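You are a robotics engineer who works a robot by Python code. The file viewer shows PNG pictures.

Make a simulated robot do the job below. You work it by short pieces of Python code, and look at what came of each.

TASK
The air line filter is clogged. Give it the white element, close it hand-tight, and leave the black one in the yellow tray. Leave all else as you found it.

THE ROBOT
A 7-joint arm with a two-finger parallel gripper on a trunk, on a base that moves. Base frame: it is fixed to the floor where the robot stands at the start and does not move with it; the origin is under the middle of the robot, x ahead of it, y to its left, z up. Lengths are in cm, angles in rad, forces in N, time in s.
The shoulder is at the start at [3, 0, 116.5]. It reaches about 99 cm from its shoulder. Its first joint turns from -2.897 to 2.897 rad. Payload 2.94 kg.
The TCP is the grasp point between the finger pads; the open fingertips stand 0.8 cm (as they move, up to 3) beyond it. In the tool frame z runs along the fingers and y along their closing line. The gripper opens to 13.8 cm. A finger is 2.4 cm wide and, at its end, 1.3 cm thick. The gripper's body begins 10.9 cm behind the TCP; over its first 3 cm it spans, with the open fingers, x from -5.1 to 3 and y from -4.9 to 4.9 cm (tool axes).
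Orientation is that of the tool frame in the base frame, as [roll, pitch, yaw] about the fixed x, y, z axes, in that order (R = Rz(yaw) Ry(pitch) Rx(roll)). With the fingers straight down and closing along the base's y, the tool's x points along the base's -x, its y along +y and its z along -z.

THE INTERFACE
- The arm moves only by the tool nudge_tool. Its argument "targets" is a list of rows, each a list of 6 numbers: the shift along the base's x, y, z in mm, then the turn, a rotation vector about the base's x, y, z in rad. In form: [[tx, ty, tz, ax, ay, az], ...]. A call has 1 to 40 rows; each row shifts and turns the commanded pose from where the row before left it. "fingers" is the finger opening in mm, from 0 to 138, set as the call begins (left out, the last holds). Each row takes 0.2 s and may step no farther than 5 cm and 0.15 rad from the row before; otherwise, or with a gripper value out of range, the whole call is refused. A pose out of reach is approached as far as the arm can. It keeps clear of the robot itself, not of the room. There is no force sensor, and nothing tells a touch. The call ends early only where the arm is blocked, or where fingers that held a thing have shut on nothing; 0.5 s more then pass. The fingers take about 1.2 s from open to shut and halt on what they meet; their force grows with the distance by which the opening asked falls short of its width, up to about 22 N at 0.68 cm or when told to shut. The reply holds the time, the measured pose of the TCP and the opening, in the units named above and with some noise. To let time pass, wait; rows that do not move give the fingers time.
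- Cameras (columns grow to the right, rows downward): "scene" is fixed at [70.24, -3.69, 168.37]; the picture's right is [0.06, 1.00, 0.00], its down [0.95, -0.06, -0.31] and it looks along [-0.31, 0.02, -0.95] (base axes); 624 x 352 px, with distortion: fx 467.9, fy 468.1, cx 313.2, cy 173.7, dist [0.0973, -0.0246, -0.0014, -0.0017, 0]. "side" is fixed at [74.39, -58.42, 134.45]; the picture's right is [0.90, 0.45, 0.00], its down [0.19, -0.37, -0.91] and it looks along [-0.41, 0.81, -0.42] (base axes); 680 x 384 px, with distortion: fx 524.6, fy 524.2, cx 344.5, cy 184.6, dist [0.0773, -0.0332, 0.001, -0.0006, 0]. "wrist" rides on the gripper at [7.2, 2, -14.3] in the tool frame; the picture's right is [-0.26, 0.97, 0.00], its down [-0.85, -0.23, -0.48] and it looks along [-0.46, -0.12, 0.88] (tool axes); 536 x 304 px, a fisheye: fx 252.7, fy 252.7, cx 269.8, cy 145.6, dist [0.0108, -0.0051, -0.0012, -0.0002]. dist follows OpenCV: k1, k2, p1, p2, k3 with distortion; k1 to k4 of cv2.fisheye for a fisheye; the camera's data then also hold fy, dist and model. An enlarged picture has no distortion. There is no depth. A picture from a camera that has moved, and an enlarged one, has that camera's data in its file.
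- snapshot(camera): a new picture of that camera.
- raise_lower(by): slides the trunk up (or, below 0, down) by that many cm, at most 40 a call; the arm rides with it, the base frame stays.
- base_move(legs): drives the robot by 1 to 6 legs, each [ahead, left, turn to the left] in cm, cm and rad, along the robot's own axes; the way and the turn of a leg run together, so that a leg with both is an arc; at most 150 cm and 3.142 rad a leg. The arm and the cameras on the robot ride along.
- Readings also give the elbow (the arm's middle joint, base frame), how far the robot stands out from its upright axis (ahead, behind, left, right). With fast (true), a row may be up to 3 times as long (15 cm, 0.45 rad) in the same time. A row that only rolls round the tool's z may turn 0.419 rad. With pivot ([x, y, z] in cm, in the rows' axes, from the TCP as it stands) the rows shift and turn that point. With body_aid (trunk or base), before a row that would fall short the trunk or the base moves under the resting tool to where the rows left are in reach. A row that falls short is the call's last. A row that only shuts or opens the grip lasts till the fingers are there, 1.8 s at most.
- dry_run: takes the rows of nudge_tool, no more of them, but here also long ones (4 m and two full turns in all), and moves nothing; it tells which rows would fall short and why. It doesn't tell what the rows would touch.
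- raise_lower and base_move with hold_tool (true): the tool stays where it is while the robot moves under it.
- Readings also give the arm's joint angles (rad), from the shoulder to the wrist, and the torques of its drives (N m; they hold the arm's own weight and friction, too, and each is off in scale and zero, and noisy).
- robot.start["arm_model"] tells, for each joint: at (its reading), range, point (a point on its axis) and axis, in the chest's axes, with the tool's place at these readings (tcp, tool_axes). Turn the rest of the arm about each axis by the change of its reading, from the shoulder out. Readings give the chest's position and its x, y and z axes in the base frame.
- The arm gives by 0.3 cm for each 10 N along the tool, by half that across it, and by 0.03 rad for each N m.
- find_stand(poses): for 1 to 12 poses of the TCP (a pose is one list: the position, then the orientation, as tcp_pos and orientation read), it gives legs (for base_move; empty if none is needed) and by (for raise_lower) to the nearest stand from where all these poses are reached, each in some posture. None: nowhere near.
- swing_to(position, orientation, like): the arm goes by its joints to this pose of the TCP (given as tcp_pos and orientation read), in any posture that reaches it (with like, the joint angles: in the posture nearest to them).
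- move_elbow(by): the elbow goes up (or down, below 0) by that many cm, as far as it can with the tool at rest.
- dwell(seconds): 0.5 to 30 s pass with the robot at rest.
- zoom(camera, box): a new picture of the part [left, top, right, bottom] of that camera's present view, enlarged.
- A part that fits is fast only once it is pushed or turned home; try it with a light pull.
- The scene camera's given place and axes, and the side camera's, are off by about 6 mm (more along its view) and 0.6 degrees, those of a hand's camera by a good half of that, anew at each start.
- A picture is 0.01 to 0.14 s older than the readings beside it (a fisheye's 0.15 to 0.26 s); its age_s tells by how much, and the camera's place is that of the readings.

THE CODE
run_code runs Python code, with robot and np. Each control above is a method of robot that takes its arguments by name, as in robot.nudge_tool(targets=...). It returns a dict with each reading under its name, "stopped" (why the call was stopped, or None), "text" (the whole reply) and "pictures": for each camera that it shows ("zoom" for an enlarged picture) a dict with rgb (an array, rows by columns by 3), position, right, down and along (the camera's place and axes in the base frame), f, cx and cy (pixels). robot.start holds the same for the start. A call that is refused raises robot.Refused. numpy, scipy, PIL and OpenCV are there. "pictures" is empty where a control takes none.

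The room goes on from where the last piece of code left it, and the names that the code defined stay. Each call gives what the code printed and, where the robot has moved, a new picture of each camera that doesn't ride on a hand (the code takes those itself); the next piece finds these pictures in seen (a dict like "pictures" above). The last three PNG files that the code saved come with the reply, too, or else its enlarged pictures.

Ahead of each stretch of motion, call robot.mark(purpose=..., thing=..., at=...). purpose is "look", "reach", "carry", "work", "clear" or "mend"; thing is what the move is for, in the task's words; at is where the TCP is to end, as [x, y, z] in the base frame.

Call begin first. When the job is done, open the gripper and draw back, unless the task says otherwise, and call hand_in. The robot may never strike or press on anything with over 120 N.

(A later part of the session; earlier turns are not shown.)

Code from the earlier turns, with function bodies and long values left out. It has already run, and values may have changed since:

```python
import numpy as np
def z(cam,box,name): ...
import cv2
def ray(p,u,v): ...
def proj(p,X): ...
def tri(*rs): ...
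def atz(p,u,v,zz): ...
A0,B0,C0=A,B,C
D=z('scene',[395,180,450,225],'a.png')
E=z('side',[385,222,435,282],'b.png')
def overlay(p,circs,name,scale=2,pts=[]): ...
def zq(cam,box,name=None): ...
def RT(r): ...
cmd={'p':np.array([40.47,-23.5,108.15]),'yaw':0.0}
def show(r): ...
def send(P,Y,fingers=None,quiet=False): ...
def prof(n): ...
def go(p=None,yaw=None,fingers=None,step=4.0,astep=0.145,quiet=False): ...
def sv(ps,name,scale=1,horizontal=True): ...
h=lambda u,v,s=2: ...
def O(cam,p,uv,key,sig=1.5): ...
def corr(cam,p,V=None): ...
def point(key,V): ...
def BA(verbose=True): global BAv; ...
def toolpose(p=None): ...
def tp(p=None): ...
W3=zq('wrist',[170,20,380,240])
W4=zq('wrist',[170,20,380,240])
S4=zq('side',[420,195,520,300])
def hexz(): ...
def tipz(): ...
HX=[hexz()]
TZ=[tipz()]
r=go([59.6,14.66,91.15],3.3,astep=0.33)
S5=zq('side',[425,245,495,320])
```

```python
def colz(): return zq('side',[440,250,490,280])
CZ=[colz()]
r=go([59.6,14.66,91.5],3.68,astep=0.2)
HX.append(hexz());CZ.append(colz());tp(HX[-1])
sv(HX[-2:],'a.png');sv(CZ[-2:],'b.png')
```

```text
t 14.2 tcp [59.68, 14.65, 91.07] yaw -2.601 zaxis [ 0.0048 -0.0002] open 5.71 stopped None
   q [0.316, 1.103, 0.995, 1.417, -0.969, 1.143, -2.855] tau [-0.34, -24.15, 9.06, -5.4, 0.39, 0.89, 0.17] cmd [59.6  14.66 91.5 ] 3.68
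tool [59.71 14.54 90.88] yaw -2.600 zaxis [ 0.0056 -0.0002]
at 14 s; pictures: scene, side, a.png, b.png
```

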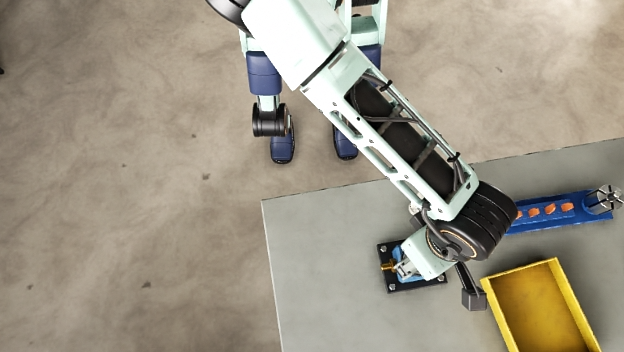

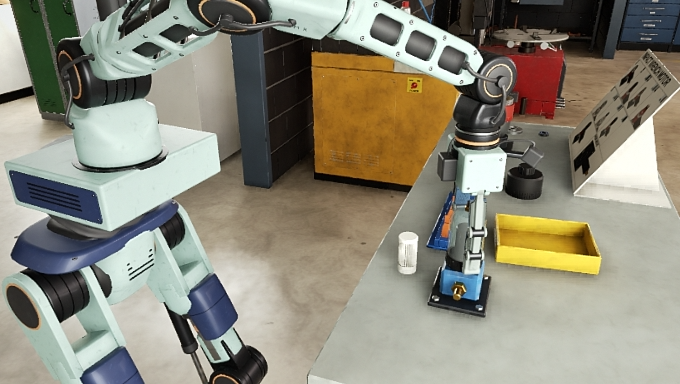

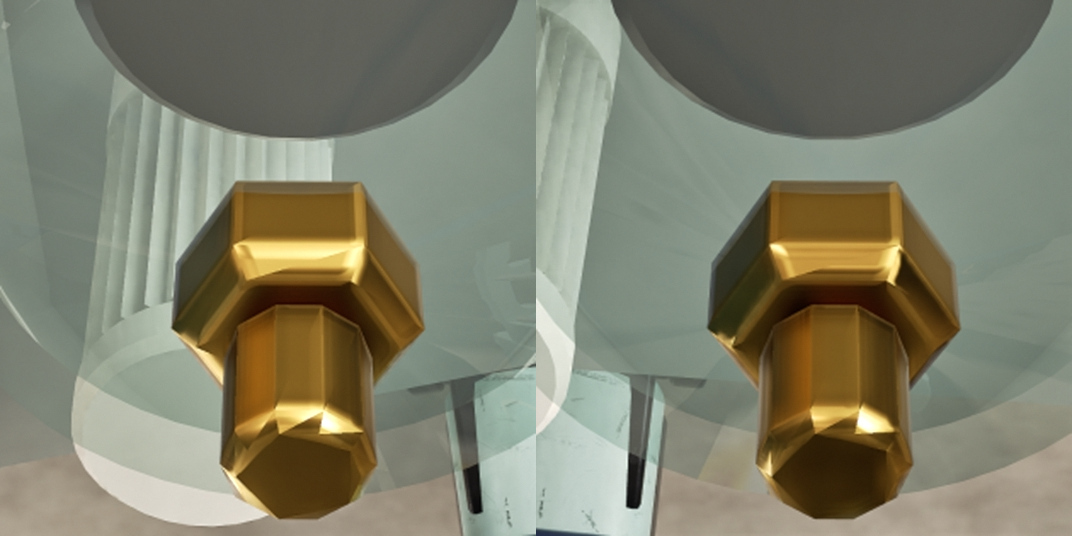

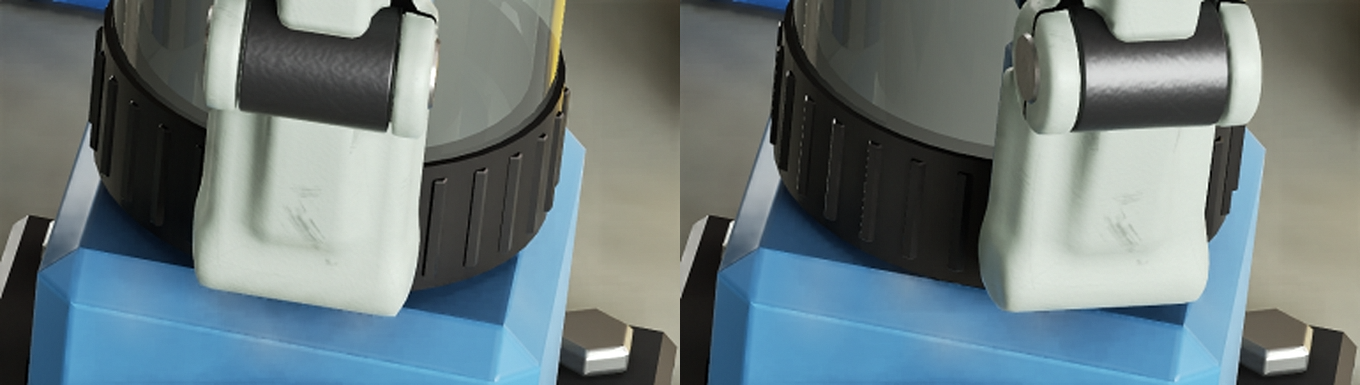

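```python
turned=3.68+2.75
def rewind(p,yaw,fingers=74,astep=0.4):
    p=np.array(p,float);a=abs(yaw-cmd['yaw']);n=1
    while np.diff(np.r_[0,prof(n)]).max()*a>astep:n+=1
    s=np.r_[0,prof(n)]
    return send([cmd['p']+(p-cmd['p'])*k for k in s],[cmd['yaw']+(yaw-cmd['yaw'])*k for k in s],fingers)
def grip(f=0): return send([cmd['p']],[cmd['yaw']],fingers=f)
robot.mark(purpose='work',thing='air line filter bowl',at=[59.68,14.67,91.0])
r=rewind([59.62,14.64,90.95],-2.75)
r=grip()
HX.append(hexz());CZ.append(colz());tp(HX[-1])
r=go([59.62,14.64,91.35],-1.2,astep=0.33)
HX.append(hexz());CZ.append(colz());tp(HX[-1])
sv(HX[-2:],'a.png');sv(CZ[-2:],'b.png')
```

```text
t 18.6 tcp [59.59, 14.58, 91.13] yaw -2.753 zaxis [-0.0003 -0.0019] open 7.4 stopped None
   q [-0.468, 0.876, -0.34, 1.408, 0.325, 0.915, 2.796] tau [-1.03, -21.46, -2.33, -5.7, -0.19, -0.18, 0.19] cmd [59.62 14.64 90.95] -2.75
t 19.8 tcp [59.6, 14.56, 91.13] yaw -2.751 zaxis [ 0.0004 -0.0037] open 5.72 stopped None
   q [-0.468, 0.874, -0.34, 1.408, 0.325, 0.913, 2.794] tau [0.36, -21.38, -2.47, -6.38, 0.06, -0.17, 0.07] cmd [59.62 14.64 90.95] -2.75
tool [59.6  14.55 91.07] yaw -2.751 zaxis [-0.0006 -0.0028]
t 21.6 tcp [59.64, 14.53, 91.18] yaw -1.197 zaxis [ 0.0013 -0.0016] open 5.72 stopped None
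   q [-0.253, 0.843, -0.002, 1.412, 0.0, 0.887, 1.45] tau [-1.24, -27.15, 0.97, -9.92, 0.32, -0.32, 0.18] cmd [59.62 14.64 91.35] -1.2
tool [59.64 14.43 91.01] yaw -1.200 zaxis [-0.0004 -0.0006]
at 22 s; pictures: scene, side, a.png, b.png
```

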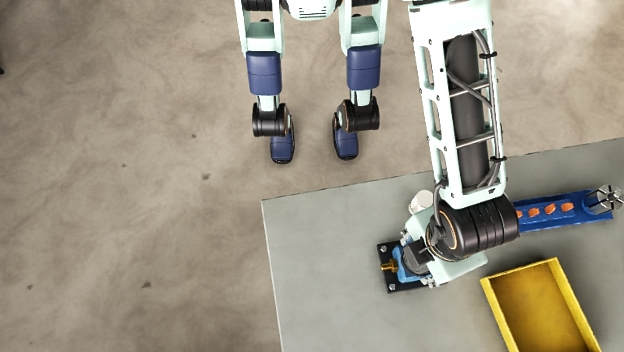

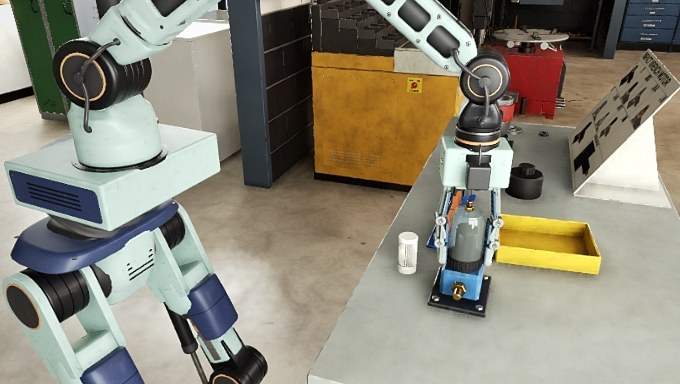

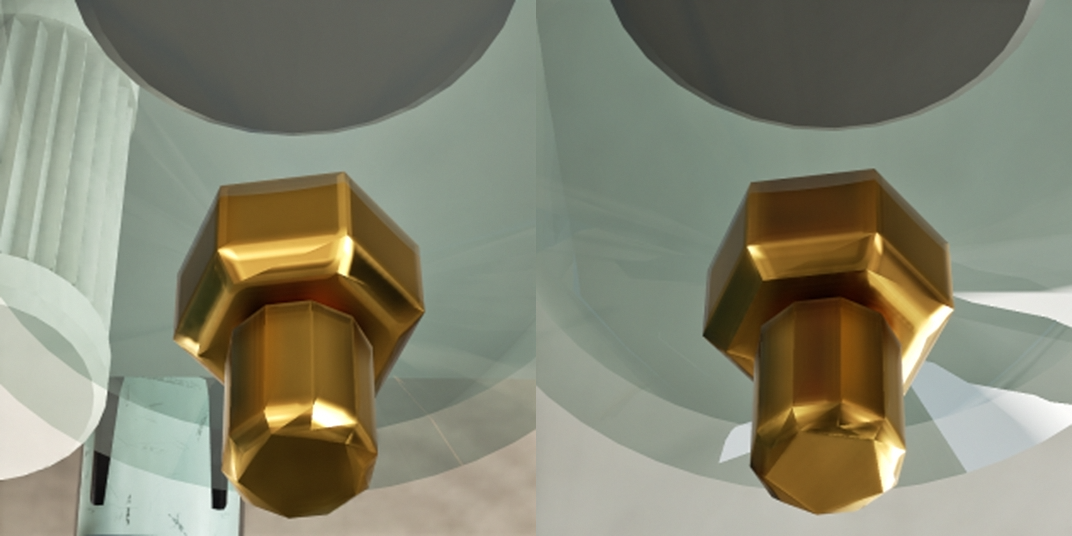

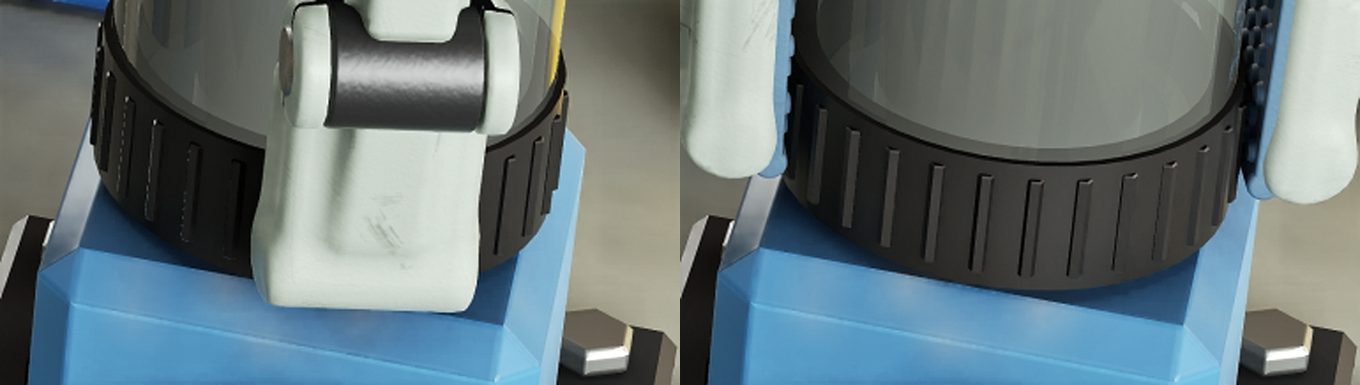

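```python
def height(p,u,v,cam='side'):
    o,d=ray(corr(cam,p),u,v);t=((BAv['c']-o[:2])@d[:2])/(d[:2]@d[:2]);return (o+d*t).round(3)
TZ.append(tipz())
for yy,zz in ((0.4,91.42),(2.0,91.5)):
    r=go([59.62,14.64,zz],yy,astep=0.36)
    HX.append(hexz());CZ.append(colz());TZ.append(tipz());tp(HX[-1])
    if r['joint torques'][1]>-23: break
sv(HX[-2:],'a.png');sv(CZ[-2:],'b.png');sv([np.concatenate([TZ[0]['rgb'],TZ[3]['rgb']],1),np.concatenate([TZ[4]['rgb'],TZ[-1]['rgb']],1)],'c.png',horizontal=False)
```

```text
t 23.3 tcp [59.56, 14.75, 91.08] yaw 0.404 zaxis [-0.0036 -0.0043] open 5.72 stopped None
   q [-0.023, 0.878, 0.368, 1.408, -0.358, 0.923, 0.082] tau [-0.36, -26.95, 3.75, -8.06, 0.13, 0.49, 0.13] cmd [59.62 14.64 91.42] 0.4
tool [59.57 14.55 91.11] yaw 0.404 zaxis [-0.0047 -0.0039]
t 25.1 tcp [59.69, 14.58, 91.06] yaw 2.003 zaxis [ 0.0044 -0.0035] open 5.72 stopped None
   q [0.176, 0.967, 0.709, 1.415, -0.688, 1.011, -1.318] tau [0.03, -26.84, 6.52, -8.49, -0.32, -0.43, 0.15] cmd [59.62 14.64 91.5 ] 2.0
tool [59.71 14.5  91.19] yaw 2.001 zaxis [ 0.0047 -0.0032]
at 25 s; pictures: scene, side, a.png, b.png, c.png
```

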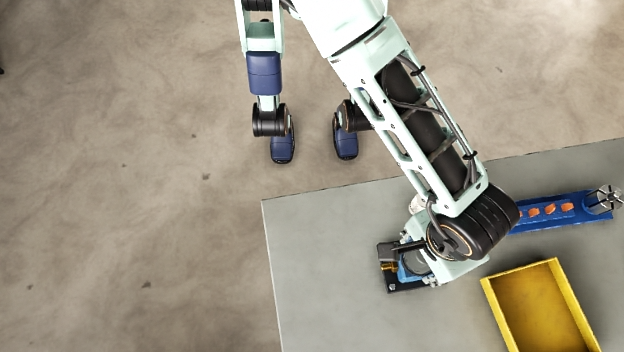

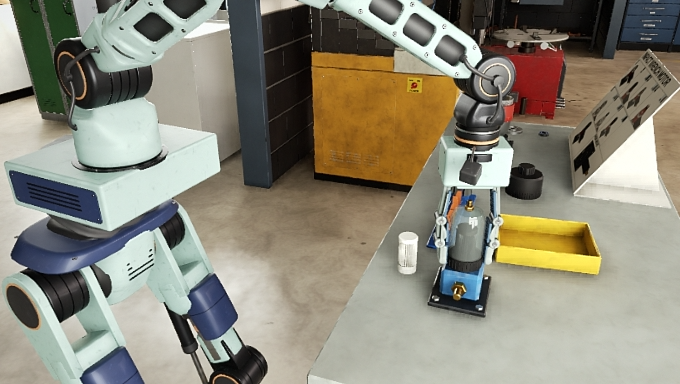

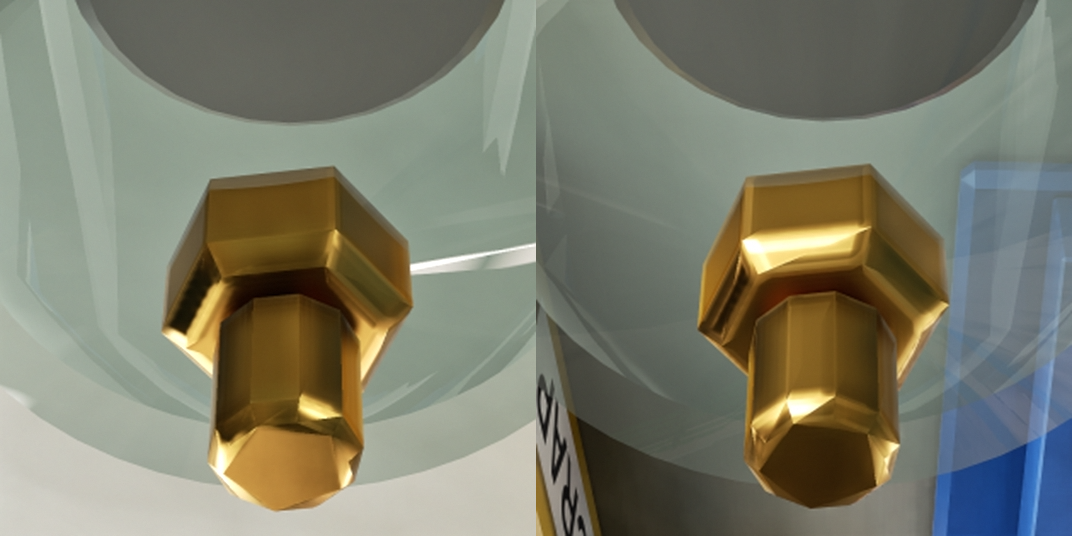

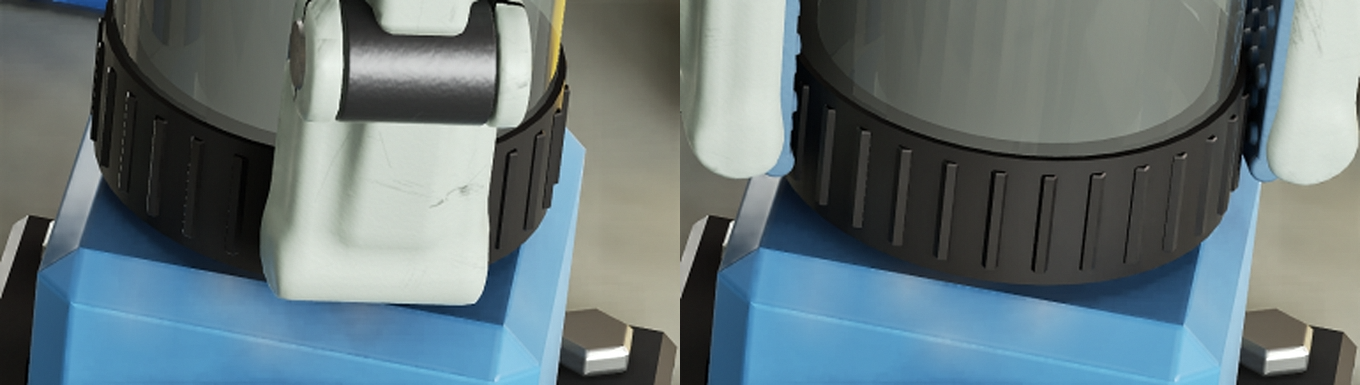

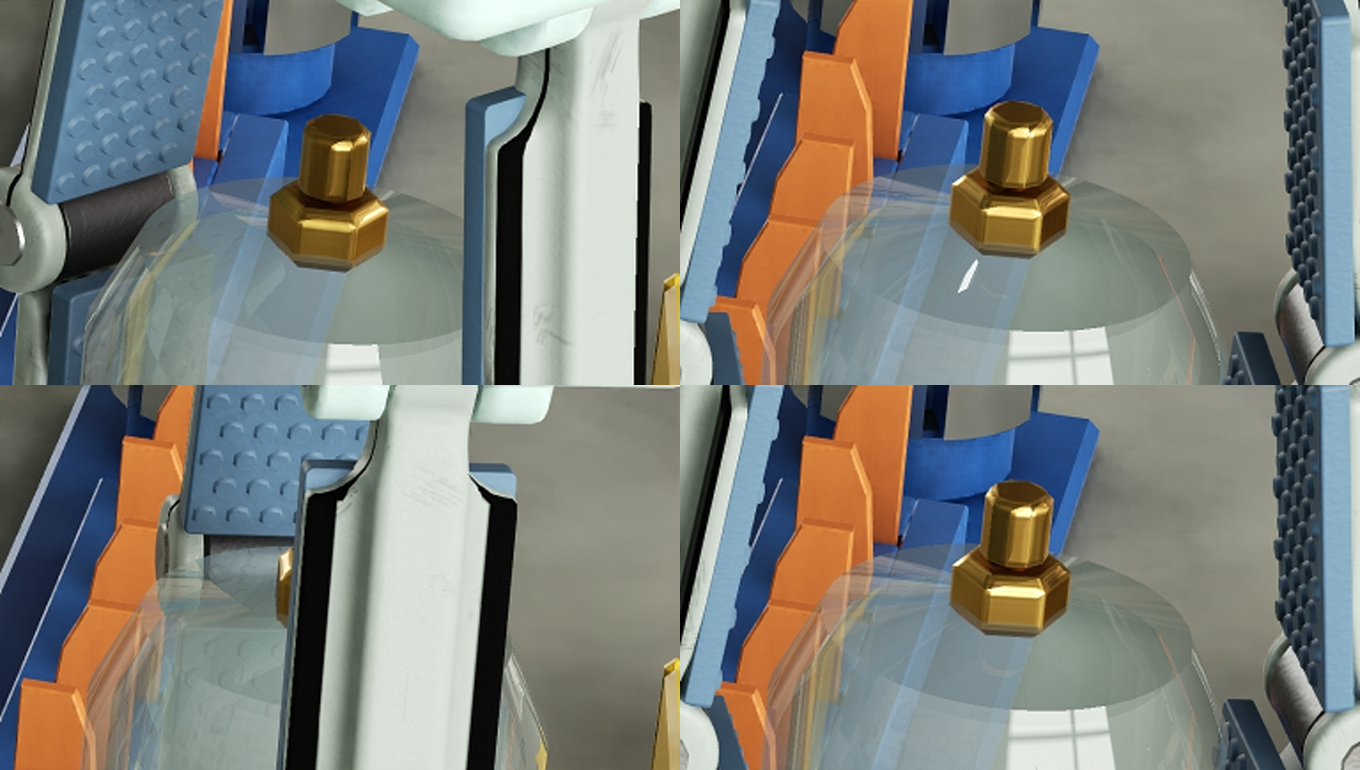

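```python
r=go([59.62,14.64,91.55],3.68,astep=0.36)
HX.append(hexz());CZ.append(colz());TZ.append(tipz());tp(HX[-1])
sv(HX[-2:],'a.png');sv(CZ[-2:],'b.png')
print(height(TZ[0],338,114),height(TZ[3],338,101),height(TZ[5],338,96),height(B0,367,33))
```

```text
t 26.8 tcp [59.7, 14.66, 91.31] yaw -2.602 zaxis [-0.006  -0.0055] open 5.72 stopped None
   q [0.307, 1.103, 0.988, 1.405, -0.956, 1.155, -2.862] tau [-0.94, -25.67, 9.99, -7.51, -0.34, -0.86, 0.1] cmd [59.62 14.64 91.55] 3.68
tool [59.69 14.49 91.24] yaw -2.604 zaxis [-0.0029 -0.005 ]
[59.662 14.667 98.482] [59.646 14.663 98.654] [59.64  14.662 98.72 ] [59.665 14.667 98.48 ]
at 27 s; pictures: scene, side, a.png, b.png
```

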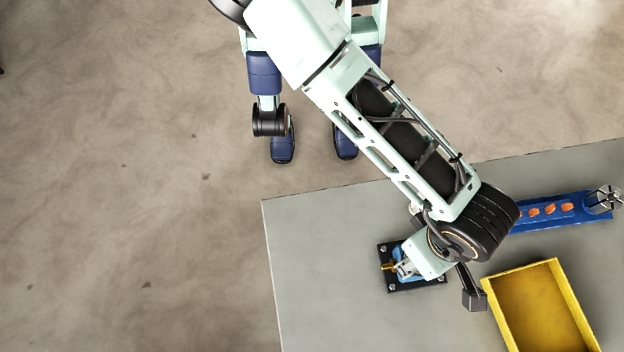

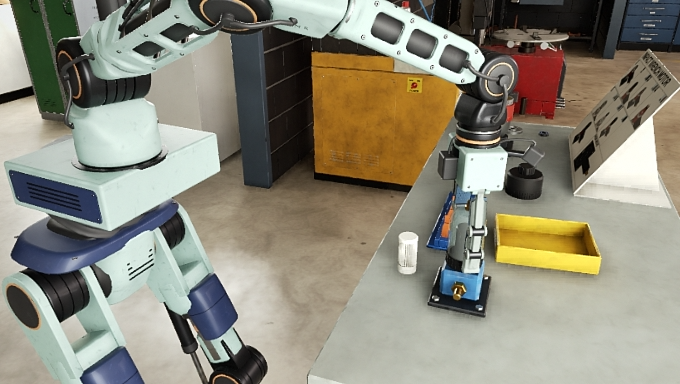

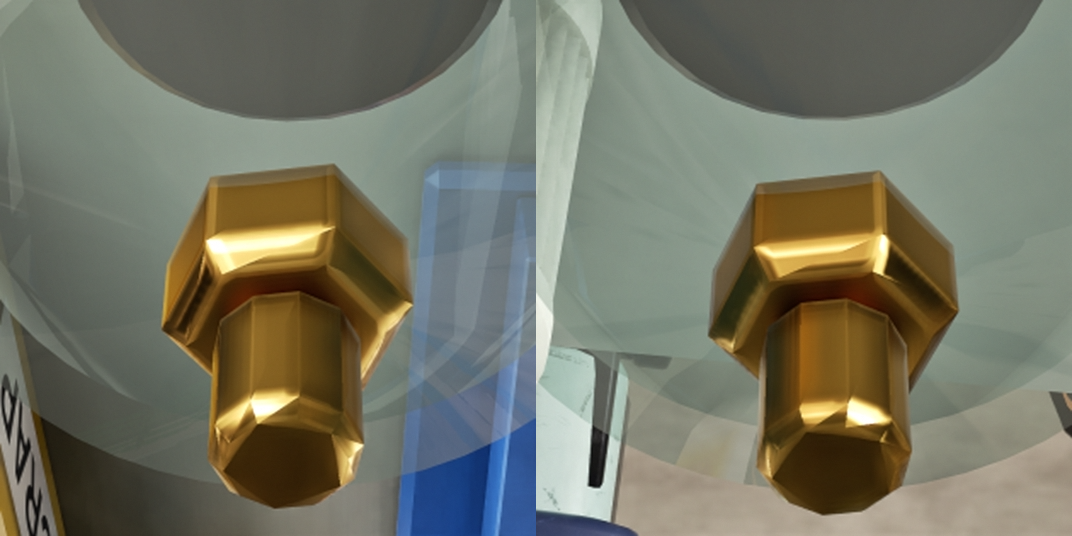

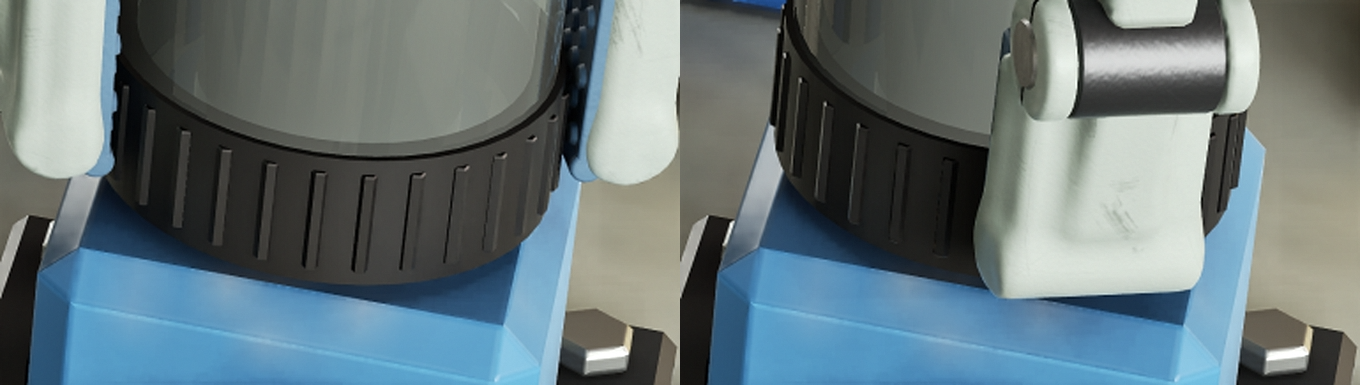

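```python
def edge(p,us,v0=60,v1=200):
    g=p['rgb'].astype(float).mean(2);out=[]
    for u in us:
        c=g[v0:v1,u-1:u+2].mean(1);d=np.diff(cv2.GaussianBlur(c[:,None],(1,5),1)[:,0]);i=d.argmin()
        a,b,c_=d[max(i-1,0)],d[i],d[min(i+1,len(d)-1)];out.append(round(v0+i+.5+.5*(a-c_)/(a-2*b+c_),1))
    return out
for p in CZ: print(np.array(edge(p,[150,170,190,230,250,290,490,520])))
```

```text
[ 93.1 108.3 120.2 109.4  66.3  64.7 145.9 130.2]
[ 92.6 107.5 119.6 137.4 144.5 154.8  87.6  82.9]
[ 92.7 107.7 119.6 137.5 144.5  62.8 134.8 129.8]
[ 89.7 104.9 116.8 135.  142.1 152.  142.7 127.1]
[ 87.1 102.2 114.2 132.2 139.2  61.6 182.1 123.4]
[ 84.3  99.4 111.  129.8 136.3 146.7 137.5 122.8]
[ 73.4  96.3 108.4 126.6 133.7 144.2  74.6  70.2]
at 27 s; pictures: none, as the robot has not moved
```

```python
turned=2*6.43
robot.mark(purpose='work',thing='air line filter bowl',at=[59.68,14.65,91.3])
r=rewind([59.68,14.66,91.05],-2.75)
r=grip()
HX.append(hexz());CZ.append(colz());tp(HX[-1]);print(edge(CZ[-1],[170,190,230]))
for yy,zz in ((-1.2,91.45),(0.4,91.5),(2.0,91.55),(3.68,91.6)):
    r=go([59.68,14.66,zz],yy,astep=0.36)
    HX.append(hexz());CZ.append(colz());TZ.append(tipz());tp(HX[-1]);e=edge(CZ[-1],[170,190,230]);print(e)
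    if r['joint torques'][1]>-23 or np.median(np.array(edge(CZ[-2],[170,190,230]))-e)>5 or r['stopped']: break
sv(HX[-2:],'a.png');sv(CZ[-2:],'b.png')
```

```text
t 31.2 tcp [59.7, 14.6, 91.19] yaw -2.753 zaxis [0.0003 0.0019] open 7.36 stopped None
   q [-0.473, 0.873, -0.349, 1.412, 0.339, 0.915, 2.784] tau [-0.6, -21.48, -2.97, -6.2, -0.11, -0.11, 0.19] cmd [59.68 14.66 91.05] -2.75
t 32.3 tcp [59.72, 14.55, 91.21] yaw -2.751 zaxis [ 0.0025 -0.0007] open 5.72 stopped None
   q [-0.475, 0.873, -0.351, 1.412, 0.337, 0.915, 2.784] tau [-1.93, -21.31, -1.33, -6.39, 0.46, -0.22, 0.22] cmd [59.68 14.66 91.05] -2.75
tool [59.69 14.47 91.2 ] yaw -2.753 zaxis [ 0.0035 -0.0019]
[np.float64(96.4), np.float64(108.5), np.float64(126.7)]
t 34.1 tcp [59.71, 14.59, 91.28] yaw -1.195 zaxis [ 0.003  -0.0031] open 5.72 stopped None
   q [-0.246, 0.84, 0.01, 1.415, -0.016, 0.883, 1.459] tau [-1.35, -25.31, 1.98, -8.2, 0.55, 0.45, 0.15] cmd [59.68 14.66 91.45] -1.2
tool [59.73 14.5  91.15] yaw -1.195 zaxis [0.0025 0.0002]
[np.float64(93.8), np.float64(105.7), np.float64(124.1)]
t 35.9 tcp [59.74, 14.63, 91.32] yaw 0.409 zaxis [ 0.0002 -0.0005] open 5.72 stopped None
   q [-0.012, 0.874, 0.38, 1.412, -0.367, 0.922, 0.082] tau [-1.01, -25.25, 4.47, -8.01, 0.34, 0.64, 0.04] cmd [59.68 14.66 91.5 ] 0.4
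tool [59.81 14.51 91.28] yaw 0.407 zaxis [-0.0017 -0.0008]
[np.float64(90.9), np.float64(102.8), np.float64(121.4)]
t 37.6 tcp [59.65, 14.68, 91.3] yaw 2.000 zaxis [ 0.0011 -0.0039] open 5.72 stopped None
   q [0.18, 0.967, 0.716, 1.415, -0.693, 1.016, -1.312] tau [-0.63, -25.83, 6.81, -7.87, 0.23, 0.19, 0.15] cmd [59.68 14.66 91.55] 2.0
tool [59.67 14.59 91.29] yaw 1.999 zaxis [ 0.0033 -0.0053]
[np.float64(87.9), np.float64(100.3), np.float64(118.3)]
t 39.4 tcp [59.65, 14.61, 91.77] yaw -2.598 zaxis [-0.0019  0.0031] open 5.72 stopped None
   q [0.318, 1.1, 1.0, 1.41, -0.956, 1.157, -2.866] tau [-1.11, -19.39, 6.41, -5.42, 0.15, 0.08, 0.23] cmd [59.68 14.66 91.6 ] 3.68
tool [59.59 14.49 91.65] yaw -2.599 zaxis [0.0009 0.0036]
[np.float64(85.0), np.float64(70.0), np.float64(88.4)]
at 39 s; pictures: scene, side, a.png, b.png
```

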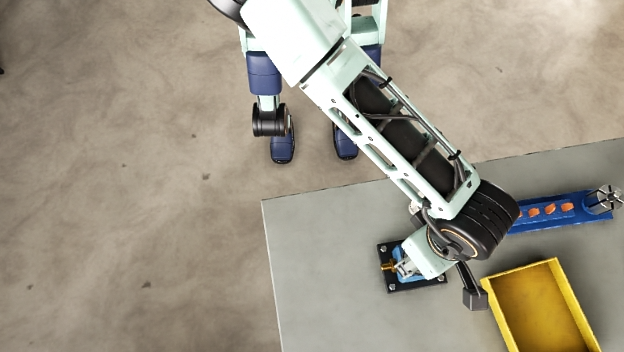

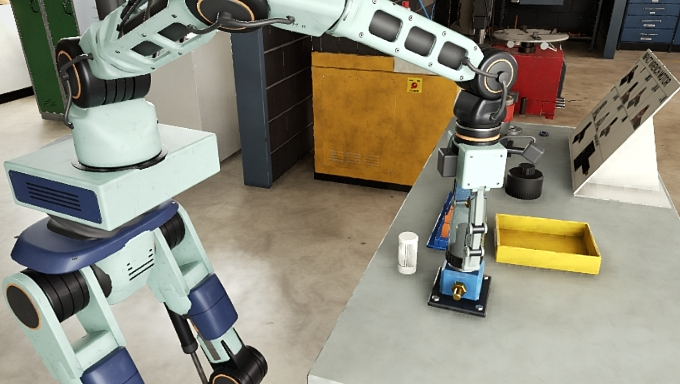

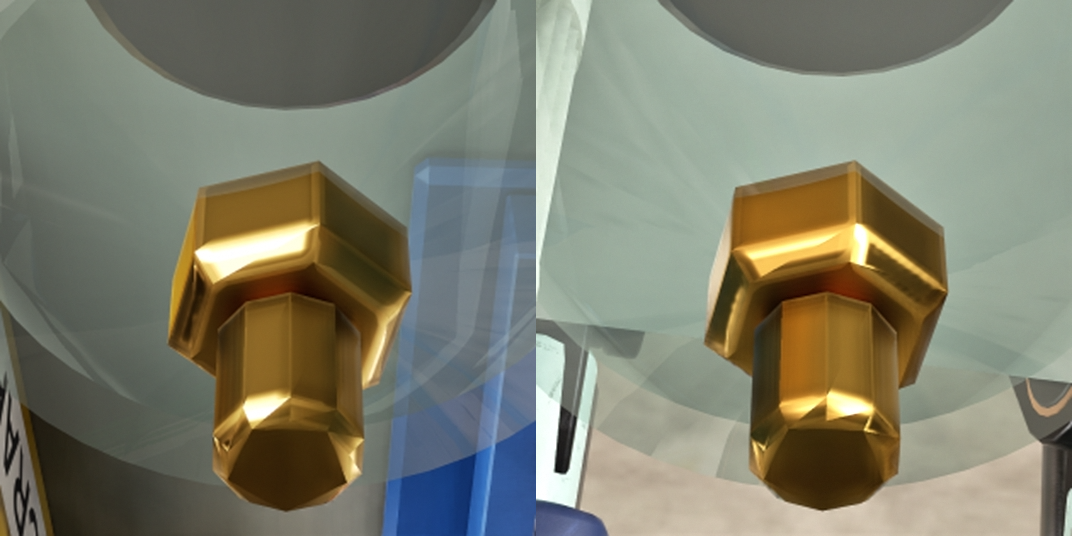

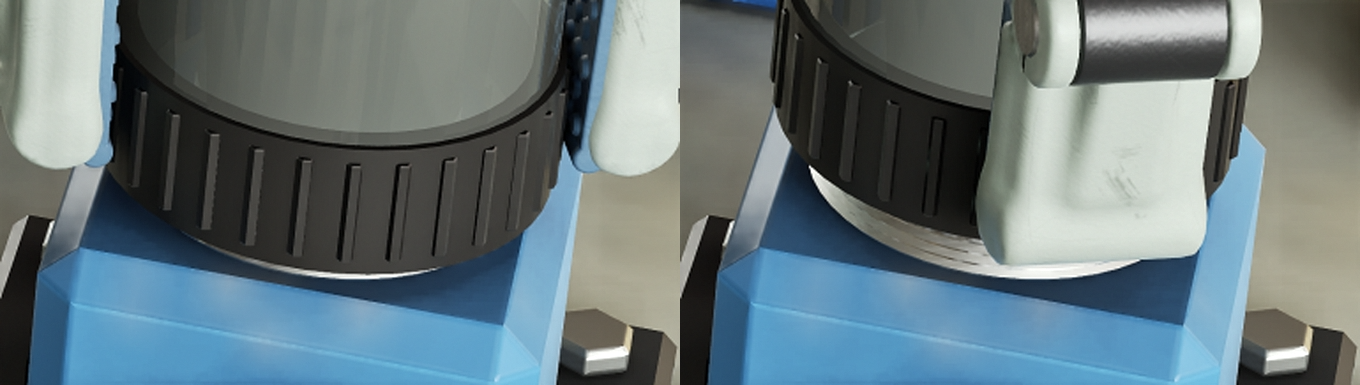

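```python
def path(wps,yaw=None,fingers=None,rad=3.0,step=3.5,astep=0.3,yr=(0.0,1.0),end=0.5,start=0.8,acc=1.0,quiet=False):
    pts=[cmd['p'].copy()]+[np.array(w,float) for w in wps];Q=[pts[0]]
    for i in range(1,len(pts)-1):
        a,b,c=pts[i-1:i+2];la=np.linalg.norm(b-a);lc=np.linalg.norm(c-b);rr=min(rad,la*.5,lc*.5)
        p0=b+(a-b)/la*rr;p1=b+(c-b)/lc*rr
        for t in np.linspace(0,1,12): Q.append((1-t)**2*p0+2*t*(1-t)*b+t*t*p1)
    Q.append(pts[-1]);Q=np.array(Q);s=np.r_[0,np.cumsum(np.linalg.norm(np.diff(Q,axis=0),axis=1)+1e-9)];L=s[-1]
    yaw=cmd['yaw'] if yaw is None else yaw
    for n in range(1,41):
        i=np.arange(n);w=np.minimum(np.minimum(start+acc*i,end+acc*(n-1-i)),step)
        if w.sum()<L: continue
        k=np.cumsum(w)/w.sum();u=np.clip((k-yr[0])/(yr[1]-yr[0]),0,1);Y=cmd['yaw']+(yaw-cmd['yaw'])*u
        if np.abs(np.diff(np.r_[cmd['yaw'],Y])).max()<=astep: break
    P=np.stack([np.interp(k*L,s,Q[:,j]) for j in range(3)],1)
    return send(P,Y,fingers,quiet)
print('table',tri(ray(corr('scene',D),268,220),ray(corr('side',E),319,302)))
robot.mark(purpose='carry',thing='air line filter bowl',at=[59,0,85.1])
r=path([[59.68,14.66,101.0],[59,0,101.0],[59,0,85.5]],yaw=2.2,yr=(0.22,0.8),rad=3.0,end=0.4)
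tp()
S6=zq('side',[400,250,520,384]);sv([S6],'a.png',2)
S7=zq('side',[435,212,500,290]);sv([S7],'b.png',2)
S8=zq('scene',[385,225,465,285]);sv([S8],'c.png',2)
```

```text
table (array([49.38, 17.18, 81.52]), [0.02, 0.02])
Traceback (most recent call last):
  File "code26", line 19, in <module>
    r=path([[59.68,14.66,101.0],[59,0,101.0],[59,0,85.5]],yaw=2.2,yr=(0.22,0.8),rad=3.0,end=0.4)
  File "code26", line 16, in path
    return send(P,Y,fingers,quiet)
  File "code8", line 21, in send
    r=robot.nudge_tool(targets=rows,**kw)
Refused: row 5 steps farther than a row can; nothing moved
at 39 s; pictures: scene, side
```

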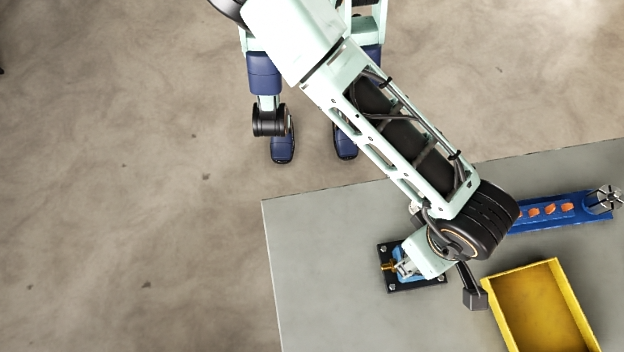

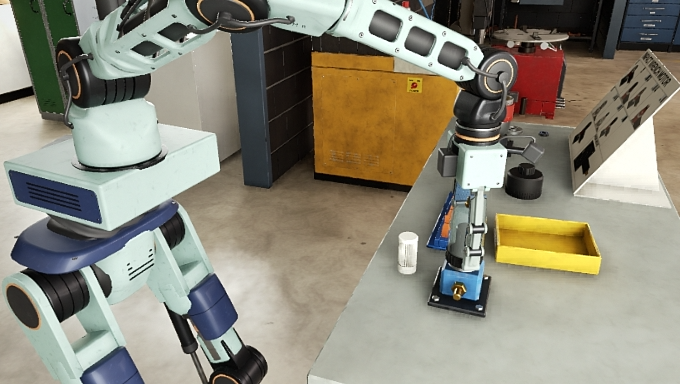

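```python
robot.mark(purpose='carry',thing='air line filter bowl',at=[59,0,85.15])
r=path([[59.68,14.66,101.0],[59,0,101.0],[59,0,85.15]],yaw=2.6,yr=(0.18,0.85),rad=3.0,end=0.35,astep=0.145)
tp()
S6=zq('side',[400,250,520,384]);sv([S6],'a.png',2)
S7=zq('side',[435,212,500,290]);sv([S7],'b.png',1)
sv([HX[-1],hexz()],'c.png',1)
```

```text
t 42.9 tcp [59.08, -0.03, 86.27] yaw 2.599 zaxis [ 0.0077 -0.0028] open 5.63 stopped None
   q [0.499, 1.047, 0.78, 1.525, -0.864, 0.93, -2.035] tau [-0.62, -10.51, 0.5, -1.46, -0.08, -0.36, 0.17] cmd [59.    0.   85.15] 2.6
tool [59.1  -0.13 86.29] yaw 2.597 zaxis [ 0.0134 -0.003 ]
at 43 s; pictures: scene, side, a.png, b.png, c.png
```

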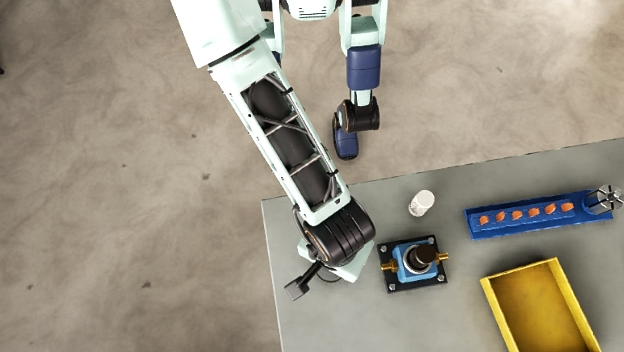

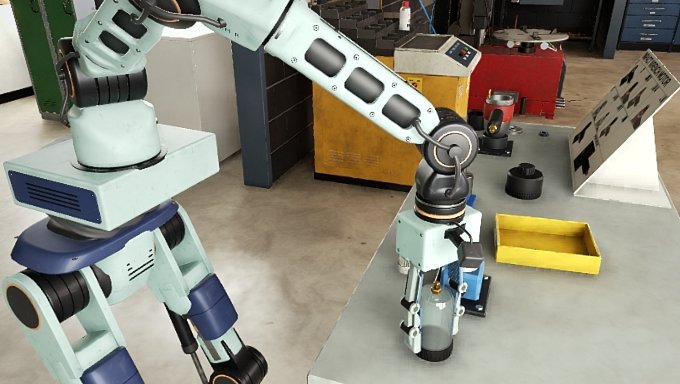

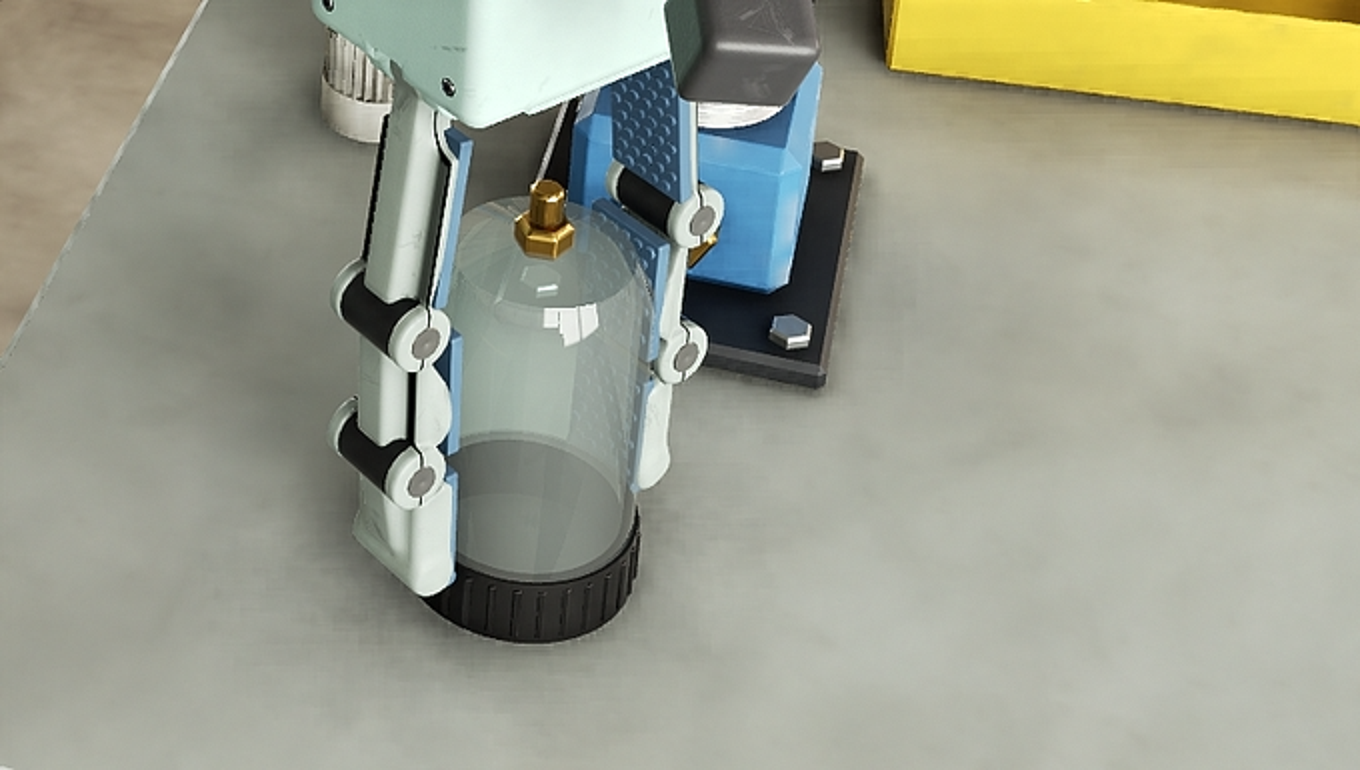

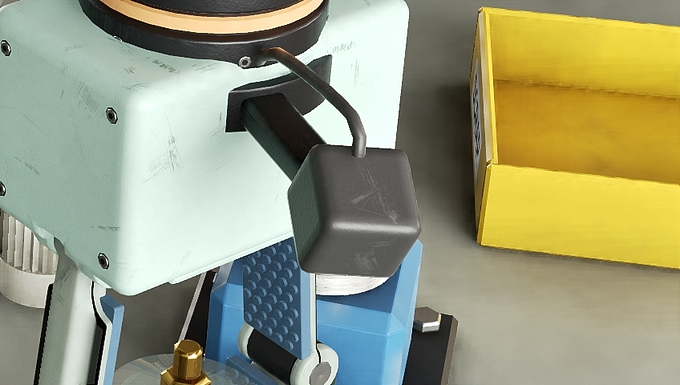

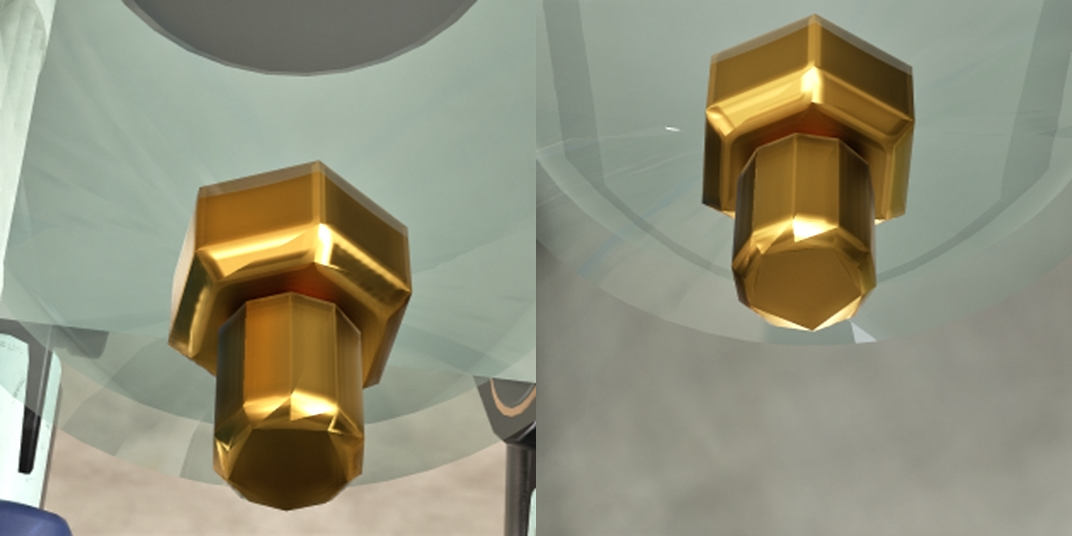

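```python
S8=zq('scene',[385,225,465,285]);x,y=BAv['c']
overlay(corr('scene',S8),[(x,y,93.88,1.5)],'a.png')
W6=zq('wrist',[170,20,380,240]);sv([W6],'b.png',2)
overlay(corr('side',S6),[(59.08,-.05,81.5,2.88),(59.08,-.05,83.3,2.88),(59.08,-.05,92.65,.4)],'c.png')
```

```text
at 43 s; pictures: a.png, b.png, c.png
```

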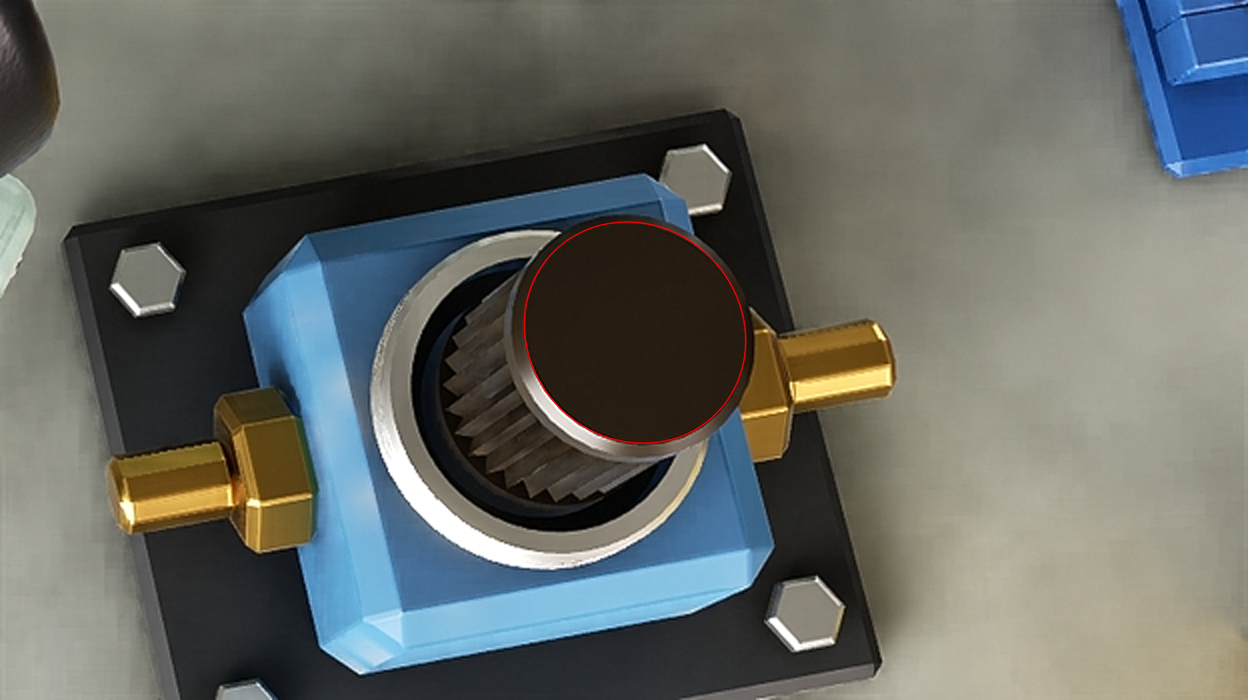

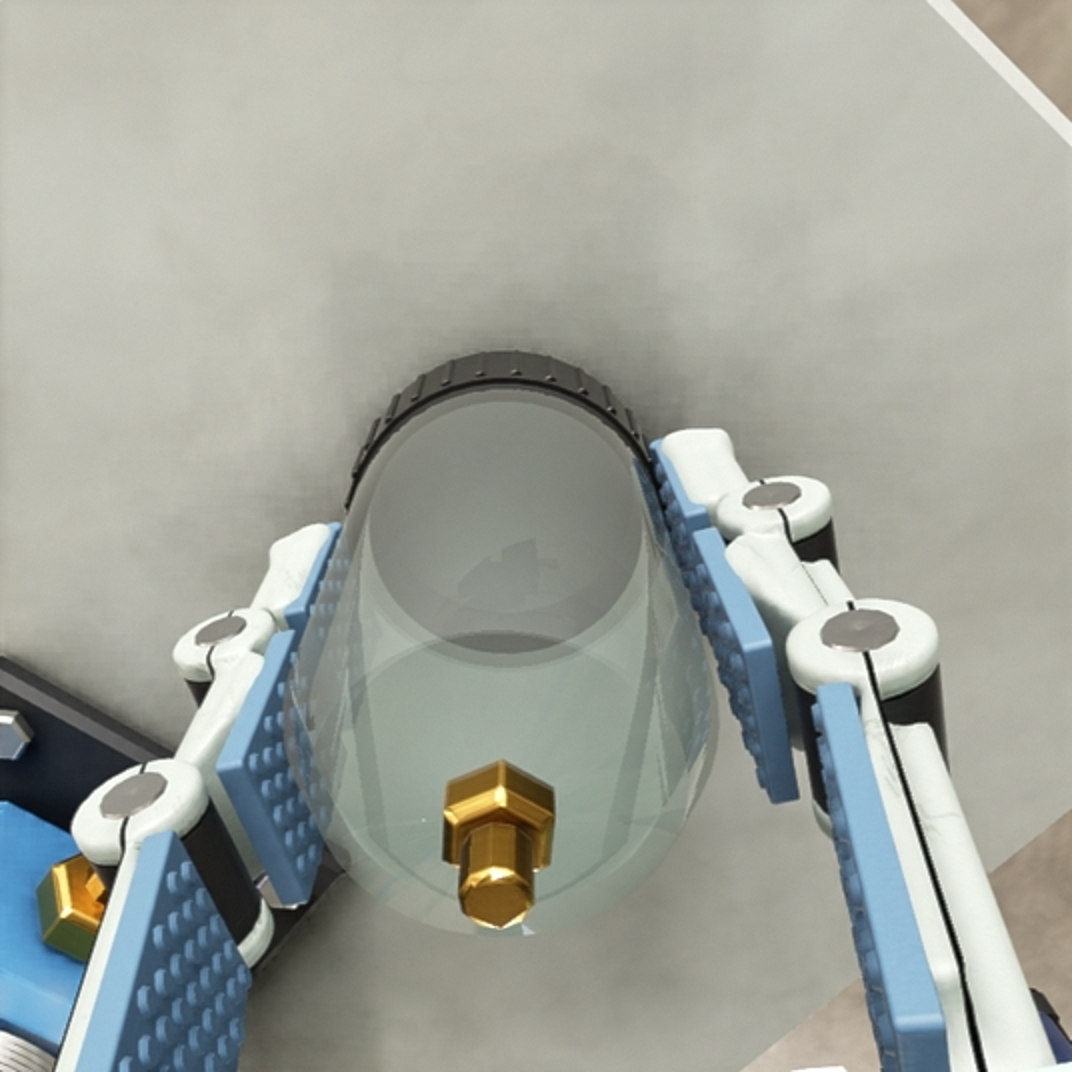

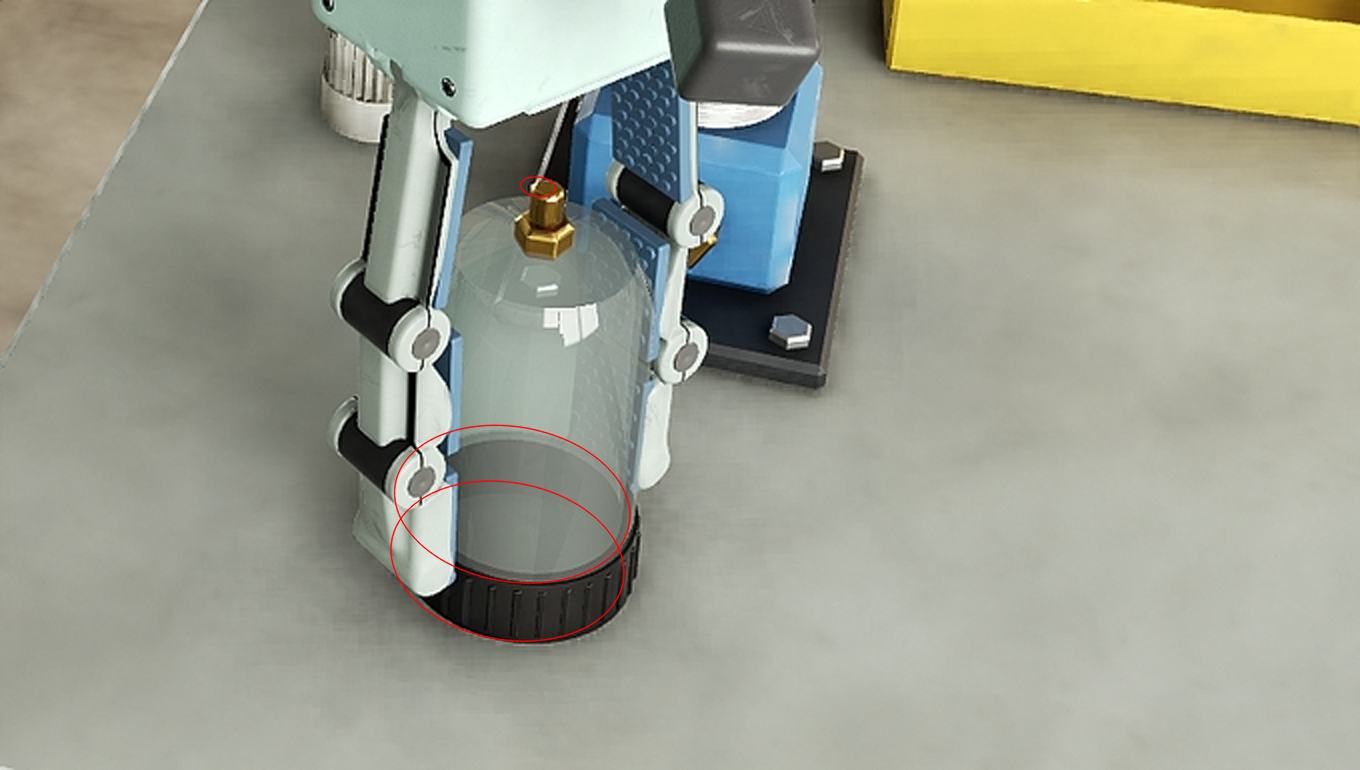

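```python
robot.mark(purpose='clear',thing='air line filter bowl',at=[59,0,86.1])
r=send([[59.05,0,86.1]],[2.6])
r=grip(76)
robot.mark(purpose='reach',thing='black element',at=[59.68,14.65,93.7])
r=path([[59.1,0,99.0],[59.66,14.66,99.0],[59.66,14.66,93.6]],yaw=1.78,yr=(0.2,0.9),rad=3.0,end=0.5,astep=0.145)
W7=zq('wrist',[190,60,350,200]);sv([W7],'a.png',2);t7=tp(W7);r7=r
S7=zq('side',[430,190,505,290]);sv([S7],'b.png',2)
B1=zq('scene',[305,225,365,285]);B2=zq('side',[405,275,465,370])
sv([np.pad(B1['rgb'],((0,35),(0,0),(0,0))),B2],'c.png')
```

```text
t 43.2 tcp [59.08, -0.04, 86.28] yaw 2.601 zaxis [ 0.0068 -0.0022] open 5.63 stopped None
   q [0.503, 1.042, 0.78, 1.532, -0.86, 0.929, -2.035] tau [0.14, -18.47, 3.98, -3.81, 0.04, 0.54, 0.2] cmd [59.05  0.   86.1 ] 2.6
t 44.0 tcp [58.96, -0.13, 86.25] yaw 2.599 zaxis [ 0.0005 -0.001 ] open 7.62 stopped None
   q [0.503, 1.047, 0.78, 1.525, -0.857, 0.937, -2.04] tau [-0.12, -19.58, 5.28, -5.24, -0.03, 0.07, 0.13] cmd [59.05  0.   86.1 ] 2.6
t 46.8 tcp [59.72, 14.65, 93.68] yaw 1.782 zaxis [ 0.0008 -0.0009] open 7.62 stopped None
   q [0.166, 0.922, 0.691, 1.401, -0.628, 1.042, -1.134] tau [-0.26, -20.68, 4.25, -6.01, -0.06, 0.0, 0.15] cmd [59.66 14.66 93.6 ] 1.78
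tool [59.63 14.59 93.65] yaw 1.781 zaxis [-0.001  -0.0007]
at 47 s; pictures: scene, side, a.png, b.png, c.png
```

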